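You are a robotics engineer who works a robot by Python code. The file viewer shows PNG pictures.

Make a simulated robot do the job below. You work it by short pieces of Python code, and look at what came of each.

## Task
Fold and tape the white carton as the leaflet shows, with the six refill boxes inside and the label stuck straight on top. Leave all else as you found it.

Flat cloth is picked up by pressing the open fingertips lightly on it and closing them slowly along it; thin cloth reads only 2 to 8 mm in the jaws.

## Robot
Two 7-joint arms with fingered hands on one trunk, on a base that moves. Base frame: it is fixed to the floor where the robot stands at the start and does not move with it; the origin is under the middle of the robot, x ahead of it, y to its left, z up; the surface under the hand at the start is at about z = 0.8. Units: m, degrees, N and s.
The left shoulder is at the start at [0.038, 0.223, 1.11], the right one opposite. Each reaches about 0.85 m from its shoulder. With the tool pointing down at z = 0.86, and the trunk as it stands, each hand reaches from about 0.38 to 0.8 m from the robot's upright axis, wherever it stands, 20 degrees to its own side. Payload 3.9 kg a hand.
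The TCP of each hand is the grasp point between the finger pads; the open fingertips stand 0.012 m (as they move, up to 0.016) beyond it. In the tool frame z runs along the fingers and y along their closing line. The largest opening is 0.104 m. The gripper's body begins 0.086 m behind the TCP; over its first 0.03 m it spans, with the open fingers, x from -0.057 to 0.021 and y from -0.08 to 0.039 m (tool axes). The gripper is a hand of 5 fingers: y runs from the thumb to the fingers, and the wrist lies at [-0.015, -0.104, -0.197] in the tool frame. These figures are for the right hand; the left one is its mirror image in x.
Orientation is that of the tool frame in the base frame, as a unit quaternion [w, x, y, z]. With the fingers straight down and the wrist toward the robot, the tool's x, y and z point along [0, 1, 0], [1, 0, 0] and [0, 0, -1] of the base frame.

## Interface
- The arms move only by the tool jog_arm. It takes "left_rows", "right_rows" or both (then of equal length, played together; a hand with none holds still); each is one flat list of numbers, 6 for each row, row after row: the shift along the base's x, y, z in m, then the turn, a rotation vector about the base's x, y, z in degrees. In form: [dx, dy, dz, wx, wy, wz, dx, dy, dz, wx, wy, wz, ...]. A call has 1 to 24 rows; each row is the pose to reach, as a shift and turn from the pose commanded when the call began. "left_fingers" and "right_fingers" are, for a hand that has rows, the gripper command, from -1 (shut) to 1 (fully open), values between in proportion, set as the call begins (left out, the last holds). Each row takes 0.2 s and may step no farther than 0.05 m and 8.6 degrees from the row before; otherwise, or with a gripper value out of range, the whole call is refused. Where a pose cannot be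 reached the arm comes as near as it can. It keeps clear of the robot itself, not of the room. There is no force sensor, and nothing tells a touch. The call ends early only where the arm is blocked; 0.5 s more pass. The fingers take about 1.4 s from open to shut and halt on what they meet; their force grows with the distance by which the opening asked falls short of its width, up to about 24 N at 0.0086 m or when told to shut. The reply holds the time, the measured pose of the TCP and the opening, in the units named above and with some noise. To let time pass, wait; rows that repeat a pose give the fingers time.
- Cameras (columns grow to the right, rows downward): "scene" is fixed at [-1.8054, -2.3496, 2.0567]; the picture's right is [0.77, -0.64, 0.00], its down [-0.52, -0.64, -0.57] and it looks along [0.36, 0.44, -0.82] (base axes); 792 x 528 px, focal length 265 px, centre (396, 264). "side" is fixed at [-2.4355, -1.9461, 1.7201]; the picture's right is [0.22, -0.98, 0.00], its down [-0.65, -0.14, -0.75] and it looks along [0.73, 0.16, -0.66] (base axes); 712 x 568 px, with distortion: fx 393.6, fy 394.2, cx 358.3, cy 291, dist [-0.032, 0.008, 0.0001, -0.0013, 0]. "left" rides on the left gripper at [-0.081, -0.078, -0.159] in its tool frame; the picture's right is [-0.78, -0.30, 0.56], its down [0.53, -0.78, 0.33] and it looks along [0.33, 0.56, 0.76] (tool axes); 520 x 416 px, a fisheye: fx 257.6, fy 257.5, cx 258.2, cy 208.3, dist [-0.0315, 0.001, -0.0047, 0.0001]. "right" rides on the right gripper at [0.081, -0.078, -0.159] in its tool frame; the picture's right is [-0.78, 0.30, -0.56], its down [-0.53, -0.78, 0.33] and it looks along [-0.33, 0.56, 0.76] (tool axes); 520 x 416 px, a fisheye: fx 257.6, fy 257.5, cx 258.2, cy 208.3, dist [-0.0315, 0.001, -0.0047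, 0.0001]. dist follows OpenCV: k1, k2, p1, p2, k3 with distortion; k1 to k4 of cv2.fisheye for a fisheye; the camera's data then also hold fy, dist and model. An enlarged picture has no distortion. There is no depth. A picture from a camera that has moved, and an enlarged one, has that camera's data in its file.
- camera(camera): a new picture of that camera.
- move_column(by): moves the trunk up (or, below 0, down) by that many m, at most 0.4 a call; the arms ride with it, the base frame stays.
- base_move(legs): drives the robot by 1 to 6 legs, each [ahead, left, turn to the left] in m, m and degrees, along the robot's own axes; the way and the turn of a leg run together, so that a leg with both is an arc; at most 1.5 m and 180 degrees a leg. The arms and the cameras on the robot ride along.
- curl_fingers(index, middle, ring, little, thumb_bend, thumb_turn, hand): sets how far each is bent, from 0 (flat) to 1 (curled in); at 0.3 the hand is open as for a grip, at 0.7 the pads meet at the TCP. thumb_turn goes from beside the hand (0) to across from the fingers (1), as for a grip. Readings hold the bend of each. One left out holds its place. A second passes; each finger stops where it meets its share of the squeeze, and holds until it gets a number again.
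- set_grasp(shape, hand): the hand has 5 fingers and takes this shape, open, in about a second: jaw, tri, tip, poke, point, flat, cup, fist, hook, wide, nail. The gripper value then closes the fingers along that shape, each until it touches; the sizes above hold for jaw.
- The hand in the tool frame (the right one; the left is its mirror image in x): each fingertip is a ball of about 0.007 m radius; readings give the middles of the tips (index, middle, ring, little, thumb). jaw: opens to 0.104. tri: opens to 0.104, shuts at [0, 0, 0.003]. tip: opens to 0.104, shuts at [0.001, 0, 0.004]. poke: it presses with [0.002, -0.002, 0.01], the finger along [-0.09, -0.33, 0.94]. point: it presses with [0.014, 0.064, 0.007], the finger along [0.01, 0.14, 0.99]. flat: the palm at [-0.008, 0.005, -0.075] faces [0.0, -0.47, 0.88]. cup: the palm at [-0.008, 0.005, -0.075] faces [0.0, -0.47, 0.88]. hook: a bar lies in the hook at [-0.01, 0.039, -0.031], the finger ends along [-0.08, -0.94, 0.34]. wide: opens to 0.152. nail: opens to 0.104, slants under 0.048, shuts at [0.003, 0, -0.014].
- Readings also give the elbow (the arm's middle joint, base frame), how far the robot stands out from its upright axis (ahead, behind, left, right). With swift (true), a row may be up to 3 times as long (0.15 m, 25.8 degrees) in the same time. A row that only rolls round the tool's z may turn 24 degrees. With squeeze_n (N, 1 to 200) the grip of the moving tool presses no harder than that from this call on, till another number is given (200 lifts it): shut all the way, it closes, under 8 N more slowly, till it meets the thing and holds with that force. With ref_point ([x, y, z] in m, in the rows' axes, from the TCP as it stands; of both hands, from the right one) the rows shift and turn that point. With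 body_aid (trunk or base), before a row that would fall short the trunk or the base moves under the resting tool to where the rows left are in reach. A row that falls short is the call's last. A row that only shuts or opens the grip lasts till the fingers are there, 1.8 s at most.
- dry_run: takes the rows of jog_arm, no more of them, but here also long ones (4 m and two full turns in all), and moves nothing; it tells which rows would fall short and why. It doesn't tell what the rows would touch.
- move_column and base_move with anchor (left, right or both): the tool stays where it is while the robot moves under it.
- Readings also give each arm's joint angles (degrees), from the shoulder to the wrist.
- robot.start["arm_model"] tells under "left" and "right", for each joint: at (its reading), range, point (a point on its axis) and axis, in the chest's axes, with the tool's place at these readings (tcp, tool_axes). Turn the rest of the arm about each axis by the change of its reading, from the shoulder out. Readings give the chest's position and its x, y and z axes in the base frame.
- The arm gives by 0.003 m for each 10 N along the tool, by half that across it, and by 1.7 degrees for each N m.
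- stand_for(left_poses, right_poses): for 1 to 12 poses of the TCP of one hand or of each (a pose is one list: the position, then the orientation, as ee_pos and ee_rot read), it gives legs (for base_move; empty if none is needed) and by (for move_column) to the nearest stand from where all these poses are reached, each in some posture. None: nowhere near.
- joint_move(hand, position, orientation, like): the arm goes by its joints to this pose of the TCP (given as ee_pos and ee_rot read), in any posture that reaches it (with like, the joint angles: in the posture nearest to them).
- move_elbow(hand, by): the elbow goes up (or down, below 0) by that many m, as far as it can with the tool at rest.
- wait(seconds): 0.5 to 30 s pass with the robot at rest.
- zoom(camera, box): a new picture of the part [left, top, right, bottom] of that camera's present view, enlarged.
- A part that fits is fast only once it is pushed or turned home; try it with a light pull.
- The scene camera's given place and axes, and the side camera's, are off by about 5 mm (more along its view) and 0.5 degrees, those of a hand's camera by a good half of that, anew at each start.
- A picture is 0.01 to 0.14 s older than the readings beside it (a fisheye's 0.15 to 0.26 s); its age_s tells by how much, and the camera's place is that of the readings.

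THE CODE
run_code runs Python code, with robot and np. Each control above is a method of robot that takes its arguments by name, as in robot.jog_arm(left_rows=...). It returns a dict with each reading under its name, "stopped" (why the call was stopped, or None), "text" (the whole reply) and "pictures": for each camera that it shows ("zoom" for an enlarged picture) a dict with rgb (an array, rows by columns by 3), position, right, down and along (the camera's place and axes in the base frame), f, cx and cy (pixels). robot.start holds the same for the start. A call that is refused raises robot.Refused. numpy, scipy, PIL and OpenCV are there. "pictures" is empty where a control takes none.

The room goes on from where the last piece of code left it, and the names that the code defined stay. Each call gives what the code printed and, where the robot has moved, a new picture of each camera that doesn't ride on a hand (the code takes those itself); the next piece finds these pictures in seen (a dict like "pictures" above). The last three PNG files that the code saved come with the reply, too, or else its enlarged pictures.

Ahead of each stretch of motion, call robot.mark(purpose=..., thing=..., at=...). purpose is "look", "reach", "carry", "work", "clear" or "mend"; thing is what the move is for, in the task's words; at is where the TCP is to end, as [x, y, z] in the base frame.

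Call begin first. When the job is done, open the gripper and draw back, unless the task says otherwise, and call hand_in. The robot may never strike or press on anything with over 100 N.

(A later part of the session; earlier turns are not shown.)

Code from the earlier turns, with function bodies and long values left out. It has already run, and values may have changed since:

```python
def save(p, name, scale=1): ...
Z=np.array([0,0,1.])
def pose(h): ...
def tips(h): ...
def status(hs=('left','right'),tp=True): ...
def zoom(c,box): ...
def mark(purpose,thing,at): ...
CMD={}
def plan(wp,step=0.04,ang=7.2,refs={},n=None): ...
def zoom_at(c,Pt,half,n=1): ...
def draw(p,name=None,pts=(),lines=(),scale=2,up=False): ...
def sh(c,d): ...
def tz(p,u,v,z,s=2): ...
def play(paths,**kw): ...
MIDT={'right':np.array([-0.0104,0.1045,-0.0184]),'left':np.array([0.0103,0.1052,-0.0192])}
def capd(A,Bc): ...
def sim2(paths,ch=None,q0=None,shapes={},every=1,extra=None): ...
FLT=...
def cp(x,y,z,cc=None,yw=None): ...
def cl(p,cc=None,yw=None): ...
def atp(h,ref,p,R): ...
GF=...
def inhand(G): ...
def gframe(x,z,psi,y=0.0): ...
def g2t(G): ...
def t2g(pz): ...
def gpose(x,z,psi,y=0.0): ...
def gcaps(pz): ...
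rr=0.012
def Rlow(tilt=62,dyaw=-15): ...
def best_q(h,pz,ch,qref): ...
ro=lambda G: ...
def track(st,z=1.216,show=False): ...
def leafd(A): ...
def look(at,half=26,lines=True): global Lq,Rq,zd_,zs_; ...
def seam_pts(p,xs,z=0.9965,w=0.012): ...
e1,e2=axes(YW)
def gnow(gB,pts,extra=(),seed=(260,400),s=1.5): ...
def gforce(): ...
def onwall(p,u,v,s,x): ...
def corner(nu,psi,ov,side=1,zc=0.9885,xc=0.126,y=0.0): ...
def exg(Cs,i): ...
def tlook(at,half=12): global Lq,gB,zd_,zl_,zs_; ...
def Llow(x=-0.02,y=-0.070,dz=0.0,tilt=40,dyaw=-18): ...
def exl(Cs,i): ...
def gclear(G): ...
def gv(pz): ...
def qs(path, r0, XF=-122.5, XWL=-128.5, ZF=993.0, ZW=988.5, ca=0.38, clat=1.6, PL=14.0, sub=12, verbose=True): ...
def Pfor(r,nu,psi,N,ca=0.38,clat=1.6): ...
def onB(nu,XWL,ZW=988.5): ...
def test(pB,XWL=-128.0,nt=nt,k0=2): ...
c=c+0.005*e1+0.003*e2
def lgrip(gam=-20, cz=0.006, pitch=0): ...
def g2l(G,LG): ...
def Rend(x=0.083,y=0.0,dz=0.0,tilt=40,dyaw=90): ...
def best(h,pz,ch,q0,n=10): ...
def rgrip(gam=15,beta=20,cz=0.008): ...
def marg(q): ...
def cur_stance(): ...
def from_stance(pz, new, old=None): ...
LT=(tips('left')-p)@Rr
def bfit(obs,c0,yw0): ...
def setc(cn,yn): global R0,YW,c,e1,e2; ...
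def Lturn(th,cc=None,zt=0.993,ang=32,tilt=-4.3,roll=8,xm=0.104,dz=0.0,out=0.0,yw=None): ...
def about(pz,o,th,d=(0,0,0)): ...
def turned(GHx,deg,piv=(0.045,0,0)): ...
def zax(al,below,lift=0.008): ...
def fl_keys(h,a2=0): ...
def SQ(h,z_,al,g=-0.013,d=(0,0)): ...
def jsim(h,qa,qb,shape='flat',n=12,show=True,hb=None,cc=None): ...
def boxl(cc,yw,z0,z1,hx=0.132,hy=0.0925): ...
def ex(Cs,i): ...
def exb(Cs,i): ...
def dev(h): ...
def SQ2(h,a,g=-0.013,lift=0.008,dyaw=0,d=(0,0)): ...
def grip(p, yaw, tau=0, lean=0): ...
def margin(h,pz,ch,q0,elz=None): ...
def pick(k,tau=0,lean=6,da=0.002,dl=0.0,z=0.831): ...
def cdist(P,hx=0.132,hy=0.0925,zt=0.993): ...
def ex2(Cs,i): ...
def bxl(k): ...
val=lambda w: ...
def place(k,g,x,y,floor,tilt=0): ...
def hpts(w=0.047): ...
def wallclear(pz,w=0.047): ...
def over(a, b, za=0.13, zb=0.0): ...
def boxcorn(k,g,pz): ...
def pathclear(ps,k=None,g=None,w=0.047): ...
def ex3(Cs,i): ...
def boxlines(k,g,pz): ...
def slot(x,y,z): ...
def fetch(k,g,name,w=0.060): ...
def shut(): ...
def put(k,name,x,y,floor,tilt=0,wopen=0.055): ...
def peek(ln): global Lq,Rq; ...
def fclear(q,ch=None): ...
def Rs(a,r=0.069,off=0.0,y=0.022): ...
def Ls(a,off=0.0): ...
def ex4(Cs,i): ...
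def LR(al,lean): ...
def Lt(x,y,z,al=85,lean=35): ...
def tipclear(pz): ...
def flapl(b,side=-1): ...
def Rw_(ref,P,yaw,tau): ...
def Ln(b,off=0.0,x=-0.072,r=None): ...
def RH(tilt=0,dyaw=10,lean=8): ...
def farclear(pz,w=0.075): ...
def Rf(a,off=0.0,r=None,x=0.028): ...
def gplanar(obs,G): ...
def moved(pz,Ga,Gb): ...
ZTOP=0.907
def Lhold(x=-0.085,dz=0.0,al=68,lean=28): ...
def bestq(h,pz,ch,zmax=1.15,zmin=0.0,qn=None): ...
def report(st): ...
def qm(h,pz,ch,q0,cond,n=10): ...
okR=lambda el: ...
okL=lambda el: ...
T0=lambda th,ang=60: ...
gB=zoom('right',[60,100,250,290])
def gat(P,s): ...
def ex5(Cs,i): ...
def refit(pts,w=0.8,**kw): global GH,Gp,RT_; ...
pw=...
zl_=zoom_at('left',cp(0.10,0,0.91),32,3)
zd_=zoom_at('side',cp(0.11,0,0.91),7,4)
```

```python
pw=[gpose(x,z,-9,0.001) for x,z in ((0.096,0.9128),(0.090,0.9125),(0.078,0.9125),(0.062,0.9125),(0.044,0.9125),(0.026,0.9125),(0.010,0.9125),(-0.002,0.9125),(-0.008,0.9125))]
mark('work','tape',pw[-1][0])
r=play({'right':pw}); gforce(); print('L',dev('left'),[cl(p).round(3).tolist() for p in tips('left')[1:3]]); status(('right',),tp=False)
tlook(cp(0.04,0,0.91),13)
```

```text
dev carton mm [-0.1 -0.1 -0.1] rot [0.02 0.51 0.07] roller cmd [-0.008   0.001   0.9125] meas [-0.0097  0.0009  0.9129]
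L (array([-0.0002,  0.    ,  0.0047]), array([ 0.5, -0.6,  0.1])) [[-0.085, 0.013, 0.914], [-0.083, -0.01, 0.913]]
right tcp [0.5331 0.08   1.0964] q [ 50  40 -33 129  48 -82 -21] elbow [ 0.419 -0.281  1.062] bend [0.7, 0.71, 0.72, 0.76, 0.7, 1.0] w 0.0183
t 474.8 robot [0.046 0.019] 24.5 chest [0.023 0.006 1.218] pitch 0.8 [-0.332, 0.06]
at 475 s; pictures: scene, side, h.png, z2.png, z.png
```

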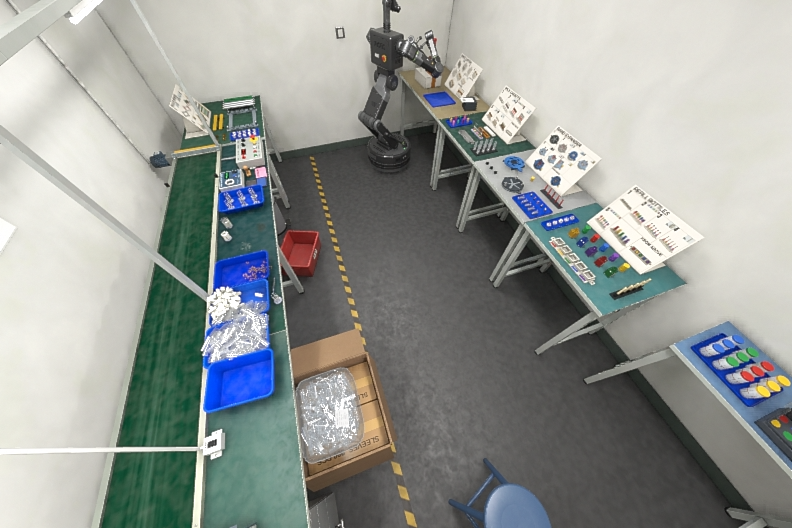

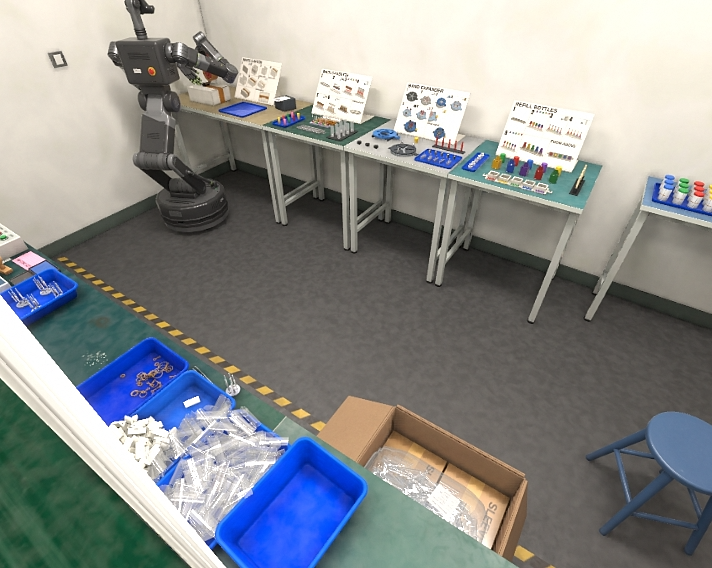

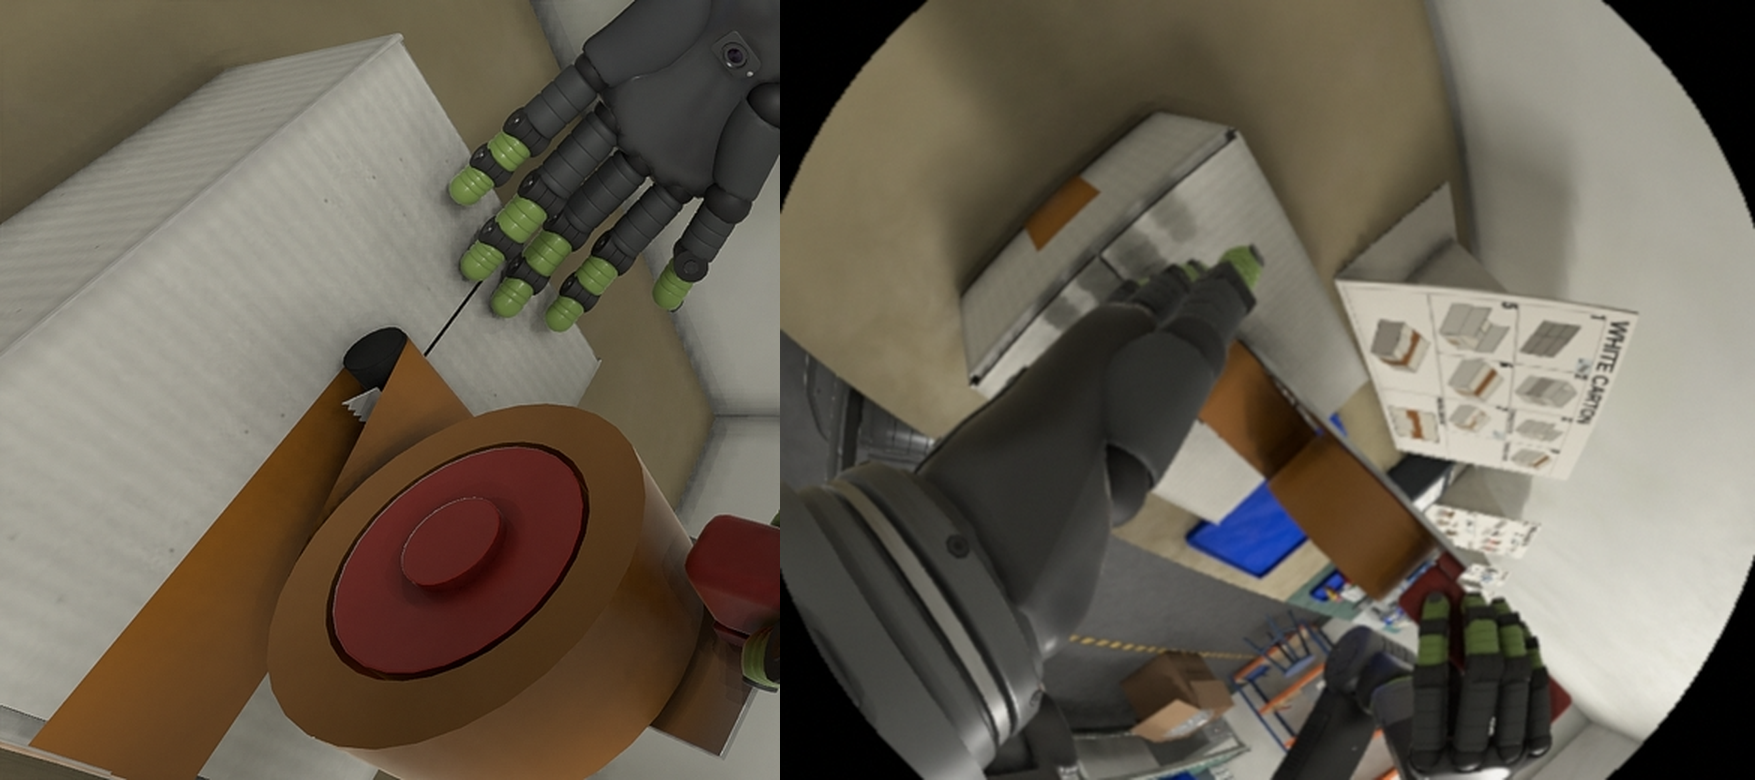

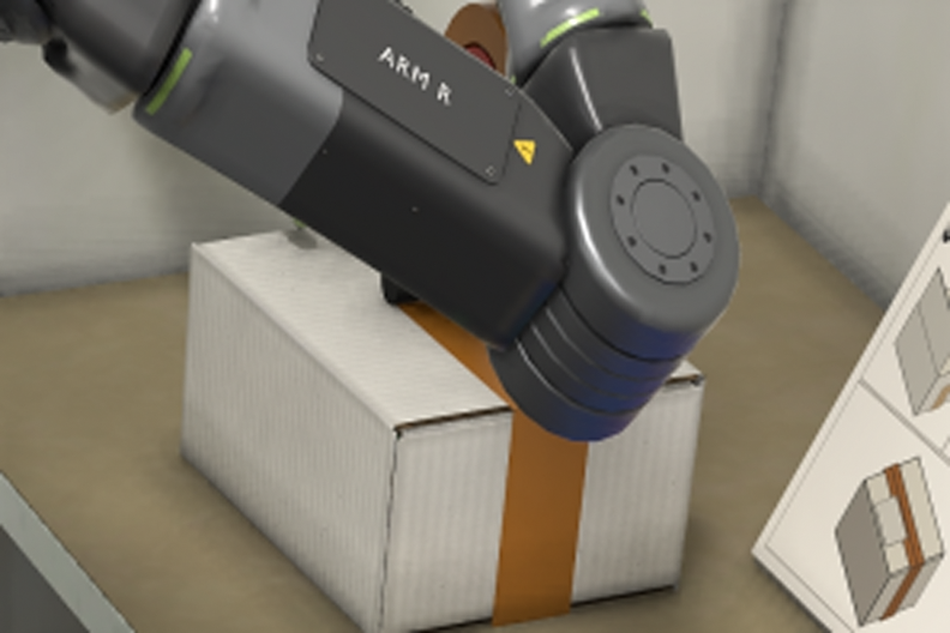

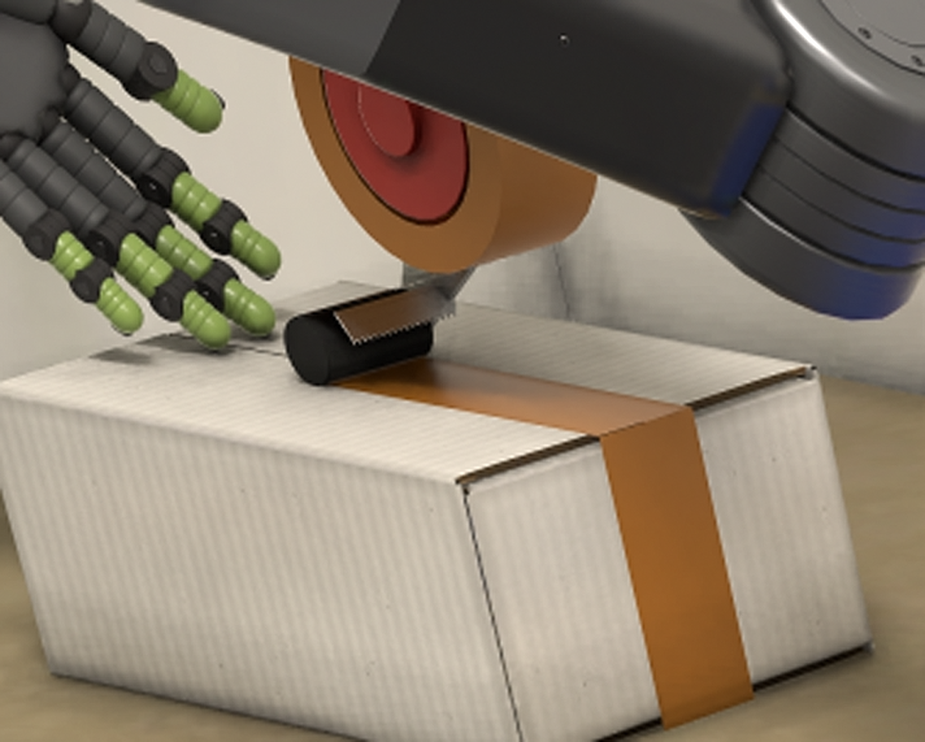

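```python
refit({'rol':(375,352),'bt':(342,403),'br':(378,388),'hub':(450,543),'pc':(724,756)},extra=[(zd_,308,349,1.3,'rol')])
RLs=LR(56,44); rel=(FLT['left']-MIDT['left'])@RLs.T; print((rel@np.array([e1,e2,Z]).T).round(4))
Ls_=atp('left',MIDT['left'],cp(-0.092,-0.056,0.9135-rel[:,2].min()),RLs)
a=CMD['left']
pL=plan({'left':[sh(a,[0,0,0.016]),sh(Ls_,[0,0,0.014])]},step=0.03,refs={'left':MIDT['left']})['left']+[sh(Ls_,[0,0,0.003]),sh(Ls_,[0,0,-0.003]),sh(Ls_,[0,0,-0.006]-0.002*e1-0.001*e2)]
pw=[gpose(x,z,ps,0.0) for x,z,ps in ((-0.02,0.9125,-10),(-0.05,0.9125,-10),(-0.08,0.9125,-11),(-0.11,0.9125,-13),(-0.135,0.9125,-14),(-0.147,0.908,-15),(-0.148,0.898,-16))]
allp=[CMD['right']]*len(pL)+pw
q=sim2({'left':pL+[pL[-1]]*len(pw),'right':allp},shapes={'left':'flat'},every=1,extra=lambda Cs,i:str(capd(gcaps(allp[i]),Cs['left']))+ex4(Cs,i))
```

```text
res [1.3 0.6 0.5 0.9 0.9 3. ] [-0.6 -0.8 -0.7 -0.2  0.2 -0.2  0.  -0.3 -0.6 -0.9 -1.  -0.5 -0.3 -0.3 -0.2 -0.6 -0.7]
turn in hand [ 1.2  0.6 -1.8] roller [-0.0139  0.0021  0.9159] axes [[-0.196, 0.01, -0.981], [0.98, -0.02, -0.196], [-0.022, -1.0, -0.006]]
psi -11.3
dev carton mm [-0.1 -0.1 -0.1] rot [0.02 0.51 0.07] roller cmd [-0.0113  0.0019  0.9149] meas [-0.013   0.0018  0.9153]
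[[-0.0114  0.0122  0.0173]
 [ 0.      0.      0.    ]
 [ 0.0056 -0.0238 -0.0019]
 [-0.0023 -0.0562  0.003 ]]
0 l [ 43  15 -29  87  79 -80 107] e0.000 el[0.14 0.39 0.99] r [ 50  40 -33 129  48 -82 -21] e0.000 el[ 0.42 -0.28  1.06]  | 0.131 palm-fing (np.float64(0.044), 'roller', 'fing')Lmaxv 0.459
1 l [ 37  18 -26  93  81 -77 108] e0.000 el[0.11 0.39 0.98] r [ 50  40 -33 129  48 -82 -21] e0.000 el[ 0.42 -0.28  1.06]  | 0.140 palm-fing (np.float64(0.049), 'roller', 'fing')Lmaxv 0.462
2 l [ 29  20 -21  99  84 -73 106] e0.000 el[0.07 0.39 0.95] r [ 50  40 -33 129  48 -82 -21] e0.000 el[ 0.42 -0.28  1.06]  | 0.159 palm-fing (np.float64(0.056), 'roller', 'fing')Lmaxv 0.460
3 l [ 22  22 -17 104  88 -70 102] e0.000 el[0.04 0.38 0.94] r [ 50  40 -33 129  48 -82 -21] e0.000 el[ 0.42 -0.28  1.06]  | 0.171 fing-fing (np.float64(0.067), 'roller', 'fing')Lmaxv 0.453
4 l [ 18  22 -15 105  89 -69 101] e0.000 el[0.02 0.38 0.93] r [ 50  40 -33 129  48 -82 -21] e0.000 el[ 0.42 -0.28  1.06]  | 0.176 fing-fing (np.float64(0.073), 'roller', 'fing')Lmaxv 0.448
5 l [ 18  22 -15 104  89 -68  99] e0.000 el[0.02 0.38 0.93] r [ 50  40 -33 129  48 -82 -21] e0.000 el[ 0.42 -0.28  1.06]  | 0.184 fing-fing (np.float64(0.07), 'roller', 'fing')Lmaxv 0.446
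6 l [ 17  22 -15 104  90 -68  98] e0.000 el[0.01 0.37 0.93] r [ 50  40 -33 129  48 -82 -21] e0.000 el[ 0.42 -0.28  1.06]  | 0.189 fing-fing (np.float64(0.07), 'roller', 'fing')Lmaxv 0.446
7 l [ 17  22 -15 103  90 -68  97] e0.000 el[0.01 0.37 0.93] r [ 50  40 -33 129  48 -82 -21] e0.000 el[ 0.42 -0.28  1.06]  | 0.193 fing-fing (np.float64(0.072), 'roller', 'fing')Lmaxv 0.448
8 l [ 17  22 -15 103  90 -68  97] e0.000 el[0.01 0.37 0.93] r [ 51  38 -35 127  48 -83 -22] e0.000 el[ 0.42 -0.27  1.06]  | 0.186 fing-fing (np.float64(0.064), 'roller', 'fing')Lmaxv 0.448
9 l [ 17  22 -15 103  90 -68  97] e0.000 el[0.01 0.37 0.93] r [ 54  33 -38 124  44 -84 -21] e0.000 el[ 0.43 -0.24  1.06]  | 0.173 fing-fing (np.float64(0.041), 'roller', 'fing')Lmaxv 0.448
10 l [ 17  22 -15 103  90 -68  97] e0.000 el[0.01 0.37 0.93] r [ 55  29 -41 122  41 -83 -20] e0.000 el[ 0.43 -0.22  1.06]  | 0.160 palm-fing (np.float64(0.024), 'roller', 'fing')Lmaxv 0.448
11 l [ 17  22 -15 103  90 -68  97] e0.000 el[0.01 0.37 0.93] r [ 55  26 -42 120  38 -81 -19] e0.000 el[ 0.43 -0.2   1.05]  | 0.150 palm-fing (np.float64(0.018), 'neck', 'fing')Lmaxv 0.448
12 l [ 17  22 -15 103  90 -68  97] e0.000 el[0.01 0.37 0.93] r [ 55  23 -44 117  36 -80 -18] e0.000 el[ 0.43 -0.18  1.05]  | 0.142 palm-fing (np.float64(0.017), 'neck', 'fing')Lmaxv 0.448
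13 l [ 17  22 -15 103  90 -68  97] e0.000 el[0.01 0.37 0.93] r [ 55  22 -44 116  34 -79 -18] e0.000 el[ 0.43 -0.18  1.05]  | 0.135 palm-fing (np.float64(0.018), 'neck', 'fing')Lmaxv 0.448
14 l [ 17  22 -15 103  90 -68  97] e0.000 el[0.01 0.37 0.93] r [ 52  23 -44 117  33 -76 -18] e0.000 el[ 0.42 -0.18  1.04]  | 0.128 palm-fing (np.float64(0.015), 'roll', 'fing')Lmaxv 0.448
at 475 s; pictures: none, as the robot has not moved
```

```python
pw=[gpose(x,z,ps,0.0005) for x,z,ps in ((-0.012,0.9135,-11),(-0.012,0.9128,-11))]
nL=len(pL); pR=[pw[0]]+[pw[1]]*(nL-3)+[gpose(x,0.9125,-11,0.0005) for x in (-0.016,-0.026,-0.042,-0.060,-0.078,-0.095,-0.108,-0.116)]
mark('work','tape',pR[-1][0])
r=play({'left':pL+[pL[-1]]*(len(pR)-nL),'right':pR}); gforce(); print('L',dev('left'),[cl(p).round(3).tolist() for p in tips('left')]); status(tp=False)
tlook(cp(-0.04,0,0.91),16)
```

```text
dev carton mm [-0.9  0.3  2.1] rot [ 0.02  0.92 -0.  ] roller cmd [-0.116   0.0005  0.9125] meas [-0.1198  0.0009  0.9156]
L (array([-0.0006, -0.0008,  0.005 ]), array([-0.4, -0.7,  0.3])) [[-0.108, -0.044, 0.93], [-0.092, -0.056, 0.914], [-0.089, -0.08, 0.913], [-0.098, -0.112, 0.913], [-0.146, -0.045, 0.967]]
left tcp [0.4253 0.2188 1.0146] q [ 17  21 -15 104  90 -68  97] elbow [0.012 0.372 0.924] bend [0.0, 0.0, 0.02, 0.0, 0.7, 0.0] w 0.0
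right tcp [0.5275 0.1836 1.0957] q [ 57  24 -44 117  37 -83 -18] elbow [ 0.44 -0.18  1.06] bend [0.7, 0.71, 0.72, 0.77, 0.7, 1.0] w 0.0184
t 478.1 robot [0.046 0.018] 24.5 chest [0.023 0.006 1.218] pitch 0.8 [-0.332, 0.06]
at 478 s; pictures: scene, side, h.png, z2.png, z.png
```

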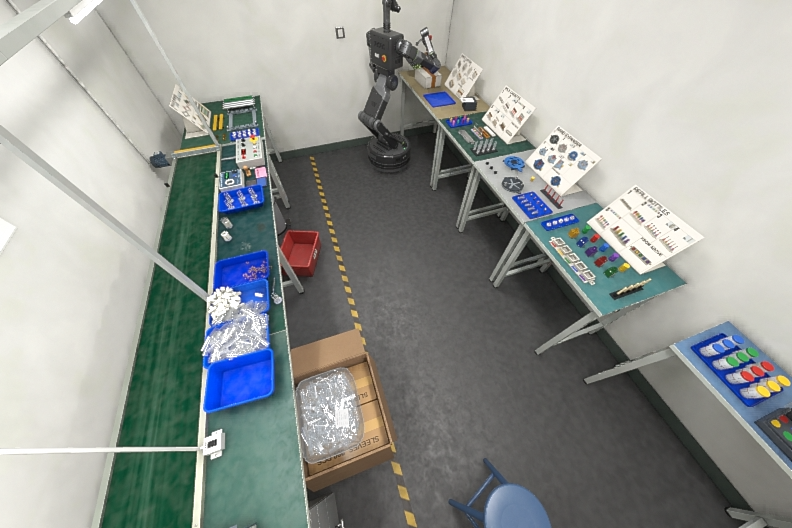

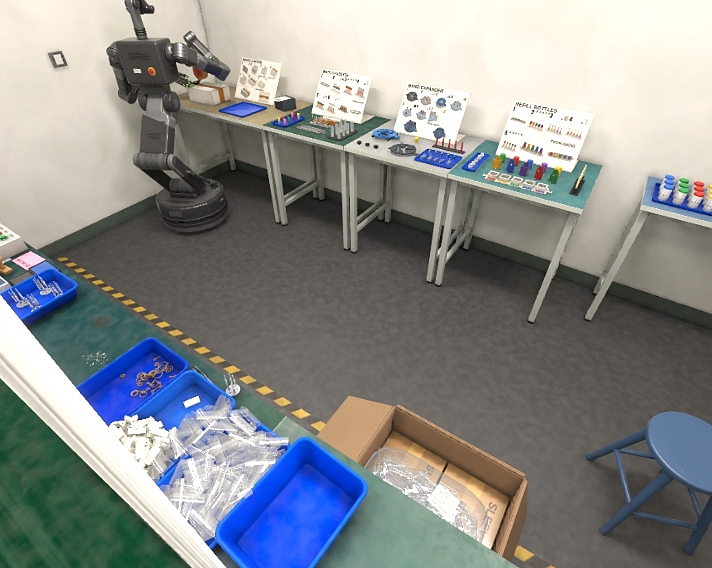

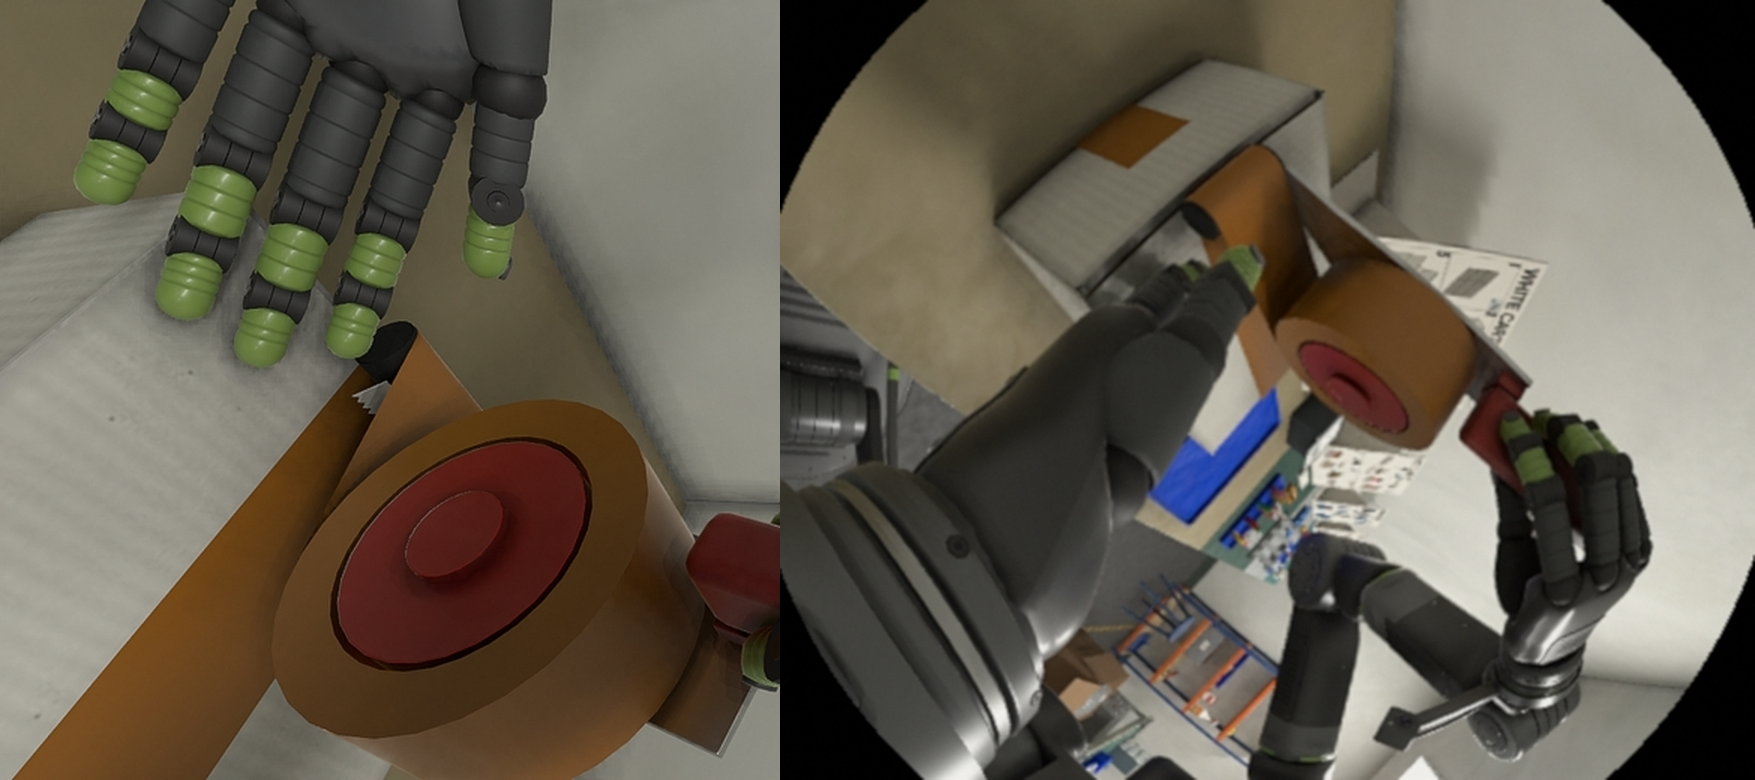

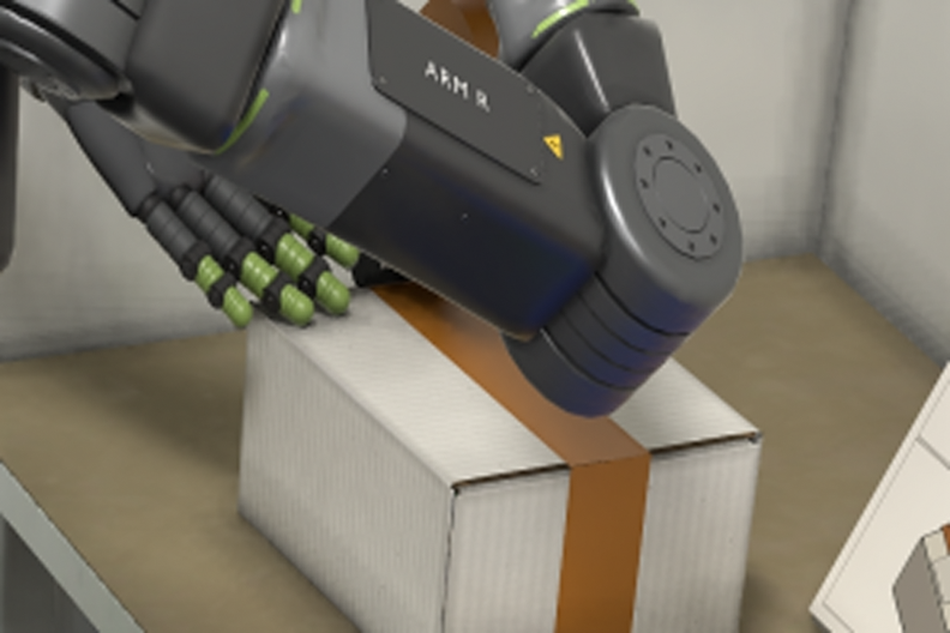

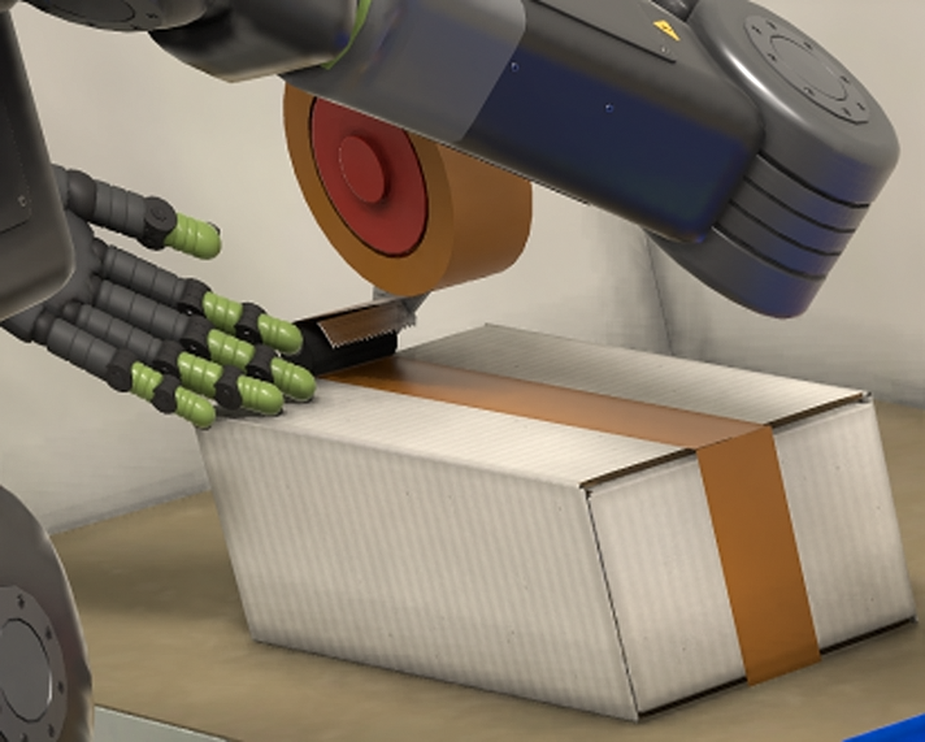

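```python
import inspect
status()
tlook(cp(-0.1,0,0.91),14)
print(cl(ro(t2g(pose('right')))), cl(ro(t2g(CMD['right']))))
print(GF)
```

```text
left tcp [0.4253 0.2188 1.0146] q [ 17  21 -15 104  90 -68  97] elbow [0.012 0.372 0.924] bend [0.0, 0.0, 0.02, 0.0, 0.7, 0.0] w 0.0
   tips [[0.4762, 0.2325, 0.9302], [0.465, 0.2159, 0.9142], [0.4422, 0.2109, 0.9127], [0.4096, 0.2179, 0.9128], [0.4728, 0.2703, 0.9672]]
right tcp [0.5275 0.1836 1.0957] q [ 57  24 -44 117  37 -83 -18] elbow [ 0.44 -0.18  1.06] bend [0.7, 0.71, 0.72, 0.77, 0.7, 1.0] w 0.0184
   tips [[0.5239, 0.1917, 1.0895], [0.5381, 0.1892, 1.1037], [0.5455, 0.1854, 1.1164], [0.5468, 0.1755, 1.1355], [0.5328, 0.16, 1.0889]]
t 478.1 robot [0.046 0.018] 24.5 chest [0.023 0.006 1.218] pitch 0.8 [-0.332, 0.06]
[-0.1198  0.0009  0.9156] [-0.116   0.0005  0.9125]
{'rol': array([ 0.2284, -0.0364,  0.0238]), 'bt': array([ 0.2167, -0.0102,  0.0242]), 'br': array([ 0.2081, -0.0195,  0.0246]), 'hub': array([0.1242, 0.025 , 0.0273]), 'bb': array([ 0.2162, -0.0102, -0.026 ]), 'pc': array([ 0.05  ,  0.0392, -0.028 ])}
at 478 s; pictures: h.png, z2.png, z.png
```

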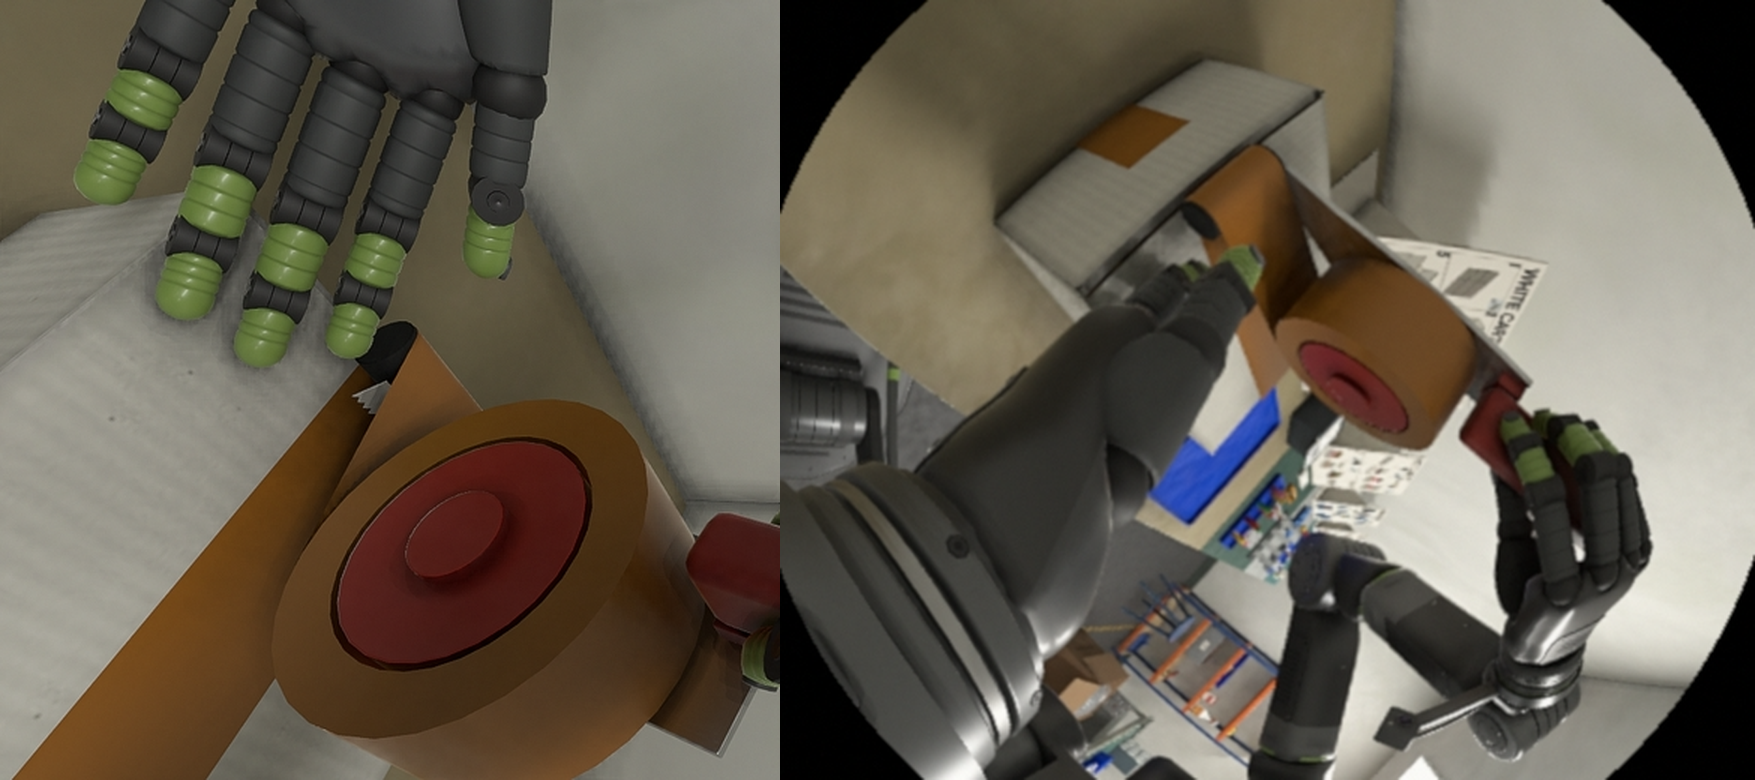

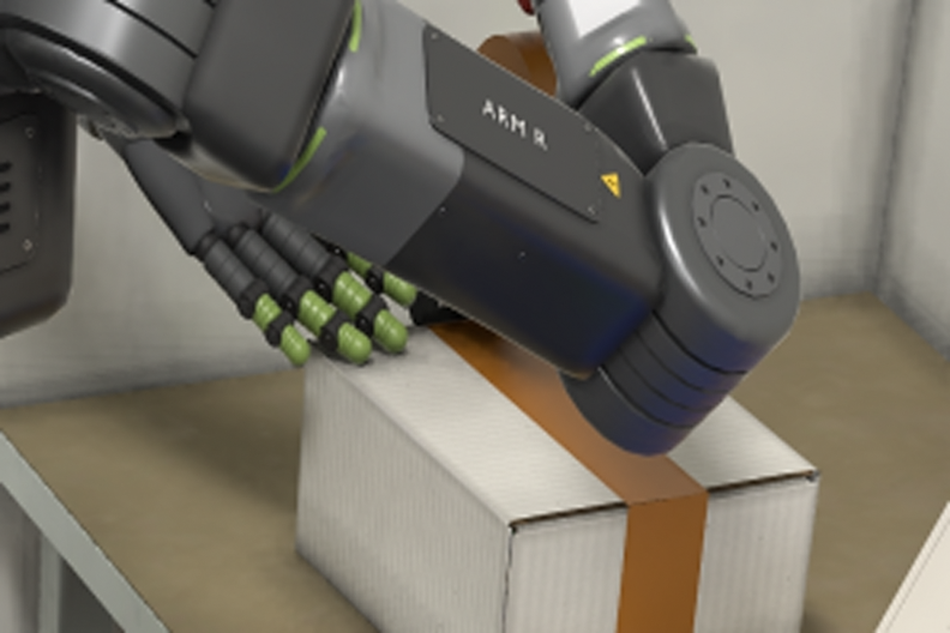

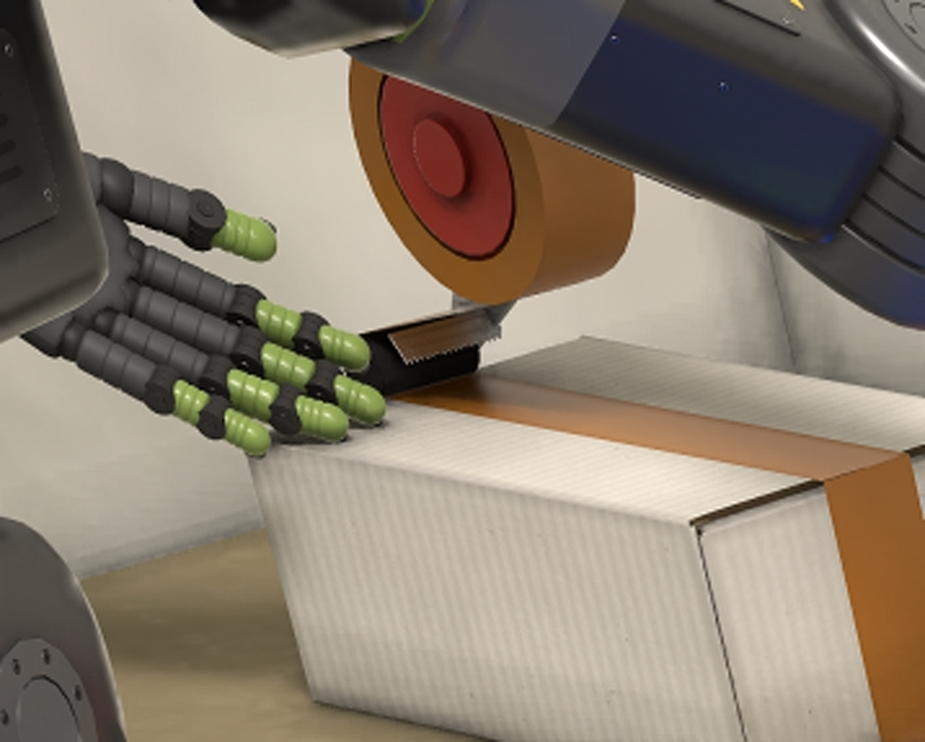

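```python
print(cl(ro(t2g(pose('right')))))
refit({'rol':(386,346),'bt':(353,398),'br':(388,383),'hub':(453,534),'pc':(721,754)})
G=t2g(pose('right')); 
for k in GF: print(k, cl(G[0]+G[1]@GF[k]).round(4))
Gc=t2g(CMD['right']); print('cmd roller',cl(ro(Gc)).round(4), 'psi',np.degrees(np.arctan2(Gc[1][:,0]@e1,-Gc[1][2,0])))
for key in [(-0.135,0.9125,-14),(-0.147,0.908,-15),(-0.148,0.898,-16)]:
    G=gframe(*key); print(key,{k:cl(G[0]+G[1]@GF[k]).round(4).tolist() for k in ['bt','br','hub']})
print(rr)
```

```text
[-0.1198  0.0009  0.9156]
res [0.3 0.1 0.6 0.7 0.7] [ 0.4 -0.3  0.2  0.2  0.2 -0.1 -0.3  0.2 -0.4 -0.4  0.  -0.   0.1 -0.3 -0.1 -0.3 -0.8]
turn in hand [ 1.1  0.4 -1.1] roller [-0.1245  0.0014  0.9153] axes [[-0.225, 0.008, -0.974], [0.974, -0.02, -0.225], [-0.021, -1.0, -0.003]]
psi -13.0
dev carton mm [-0.9  0.3  2.1] rot [ 0.02  0.92 -0.  ] roller cmd [-0.1197  0.001   0.9122] meas [-0.1236  0.0013  0.9154]
rol [-0.124  -0.0235  0.9153]
bt [-0.0959 -0.0244  0.9209]
br [-0.103  -0.0247  0.9314]
hub [-0.0411 -0.0286  1.0033]
bb [-0.0949  0.0258  0.9215]
pc [-0.0099  0.026   1.0727]
cmd roller [-0.1197  0.001   0.9122] psi -11.861935184921657
(-0.135, 0.9125, -14) {'bt': [-0.1067, -0.0252, 0.9175], 'br': [-0.1137, -0.0256, 0.9281], 'hub': [-0.0502, -0.0283, 0.9988]}
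(-0.147, 0.908, -15) {'bt': [-0.1187, -0.0252, 0.9125], 'br': [-0.1254, -0.0256, 0.9232], 'hub': [-0.0607, -0.0283, 0.9928]}
(-0.148, 0.898, -16) {'bt': [-0.1196, -0.0252, 0.902], 'br': [-0.1262, -0.0256, 0.9129], 'hub': [-0.0603, -0.0283, 0.9812]}
0.012
at 478 s; pictures: none, as the robot has not moved
```

```python
wp=[gpose(-0.135,0.9125,-13.5,0.0005),gpose(-0.1465,0.908,-15,0.0005),gpose(-0.1475,0.898,-16,0.0005)]
P=plan({'right':wp},step=0.008,ang=3)
print(len(P['right']))
def exg(Cs,i):
    g=gcaps(P['right'][i]); return '%.3f %s-%s'%capd(Cs['left'],g)
sim2(P,shapes={'left':'flat'},extra=exg)
```

```text
6
0 r [ 57  23 -44 117  38 -83 -19] e0.000 el[ 0.44 -0.18  1.06]  | 0.141 palm-fing 0.017 fing-neck
1 r [ 57  23 -44 116  37 -81 -19] e0.000 el[ 0.44 -0.18  1.06]  | 0.139 palm-fing 0.017 fing-neck
2 r [ 56  23 -44 116  37 -80 -19] e0.000 el[ 0.43 -0.18  1.05]  | 0.136 palm-fing 0.018 fing-neck
3 r [ 55  23 -44 116  35 -78 -19] e0.000 el[ 0.43 -0.18  1.05]  | 0.131 palm-fing 0.016 fing-roll
4 r [ 54  23 -44 116  35 -77 -19] e0.000 el[ 0.43 -0.18  1.04]  | 0.127 palm-fing 0.012 fing-roll
5 r [ 53  24 -44 116  35 -76 -19] e0.000 el[ 0.43 -0.19  1.04]  | 0.126 palm-fing 0.011 fing-roll
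at 478 s; pictures: none, as the robot has not moved
```

```python
mark('work','cut the tape at the left end of the top seam',wp[-1][0])
r=play(P); gforce()
tlook(cp(-0.12,0,0.9),12)
```

```text
dev carton mm [-0.  -0.8  2.3] rot [0.01 0.34 0.03] roller cmd [-0.1475  0.0005  0.898 ] meas [-0.1486 -0.0003  0.9008]
at 480 s; pictures: scene, side, h.png, z2.png, z.png
```

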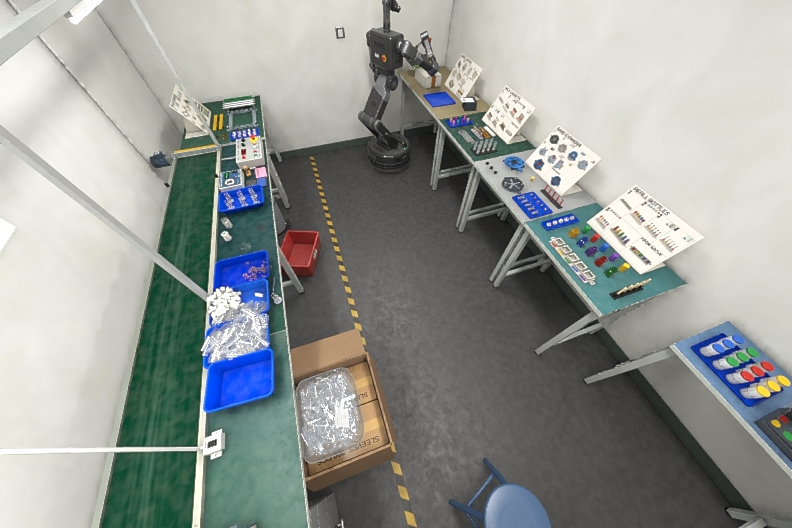

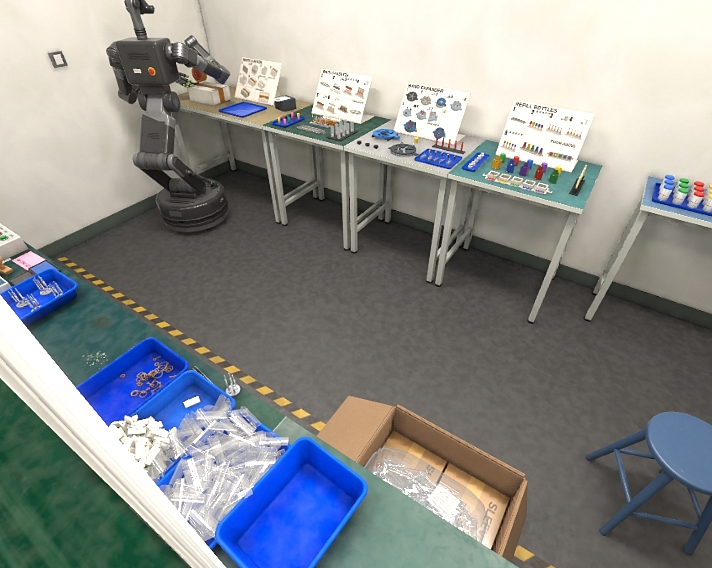

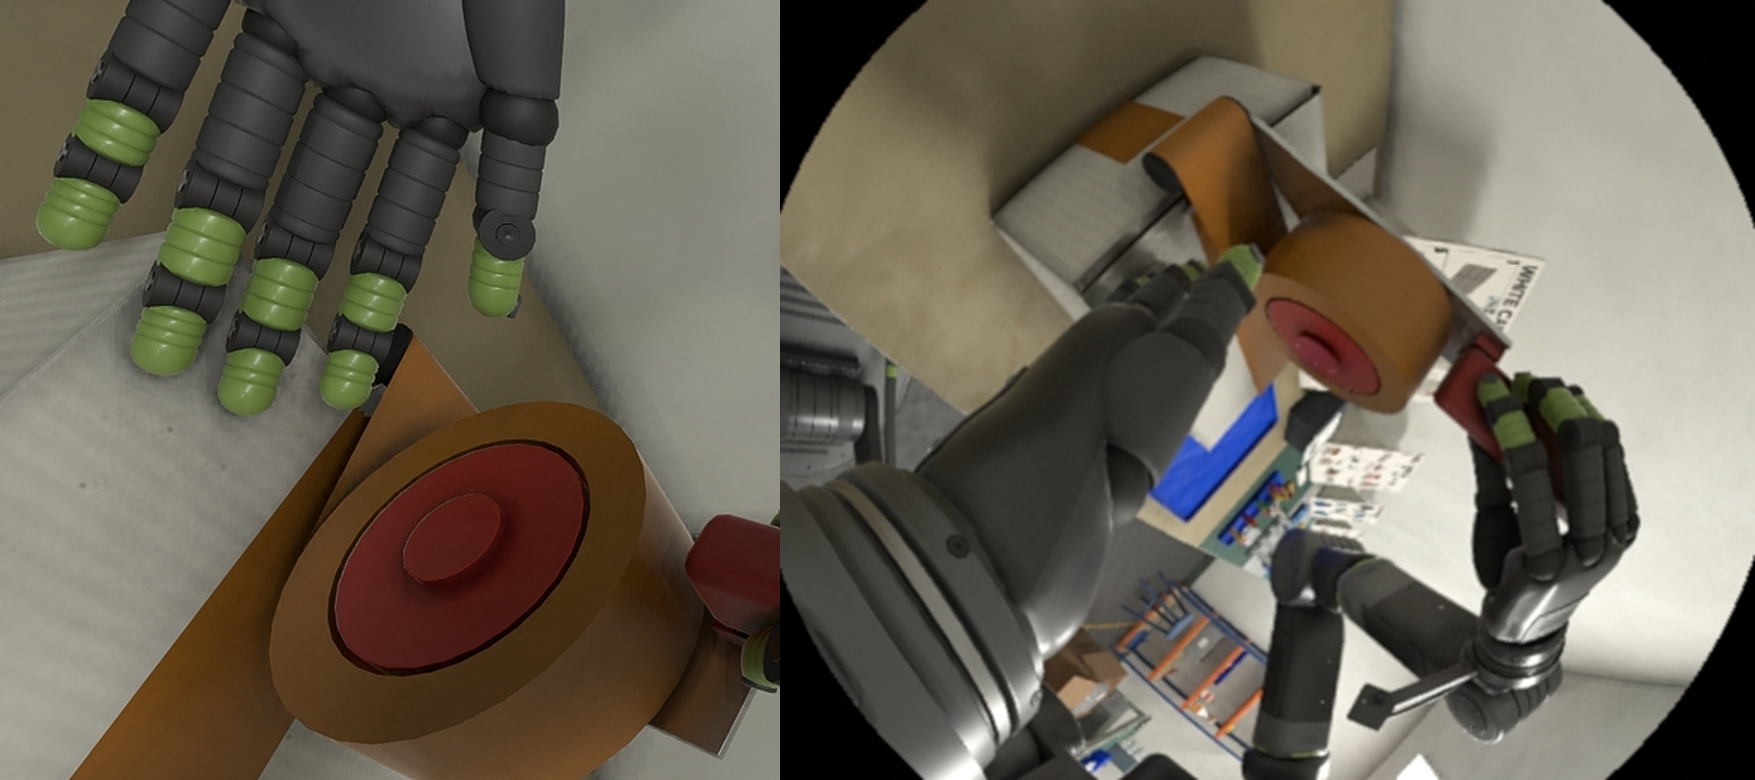

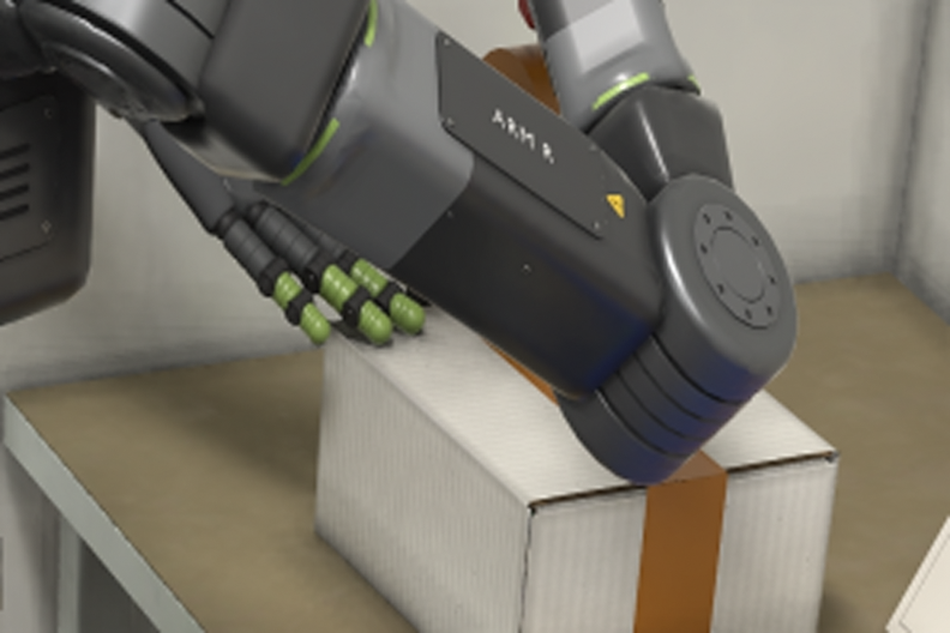

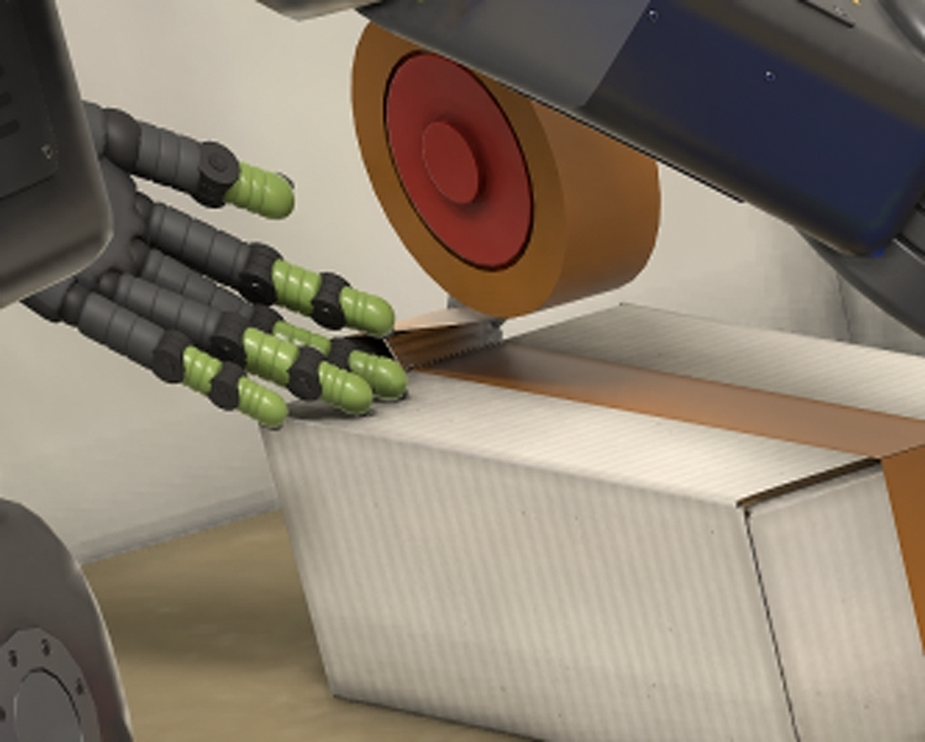

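```python
za=zoom('left',[170,30,290,150]); save(za,'z.png',1.6)
zb=zoom('right',[120,165,185,215]); save(zb,'z2.png',1.6)
zc=zoom_at('side',cp(-0.125,0,0.905),6,3); save(zc,'h.png',1.3)
```

```text
at 480 s; pictures: z.png, z2.png, h.png
```

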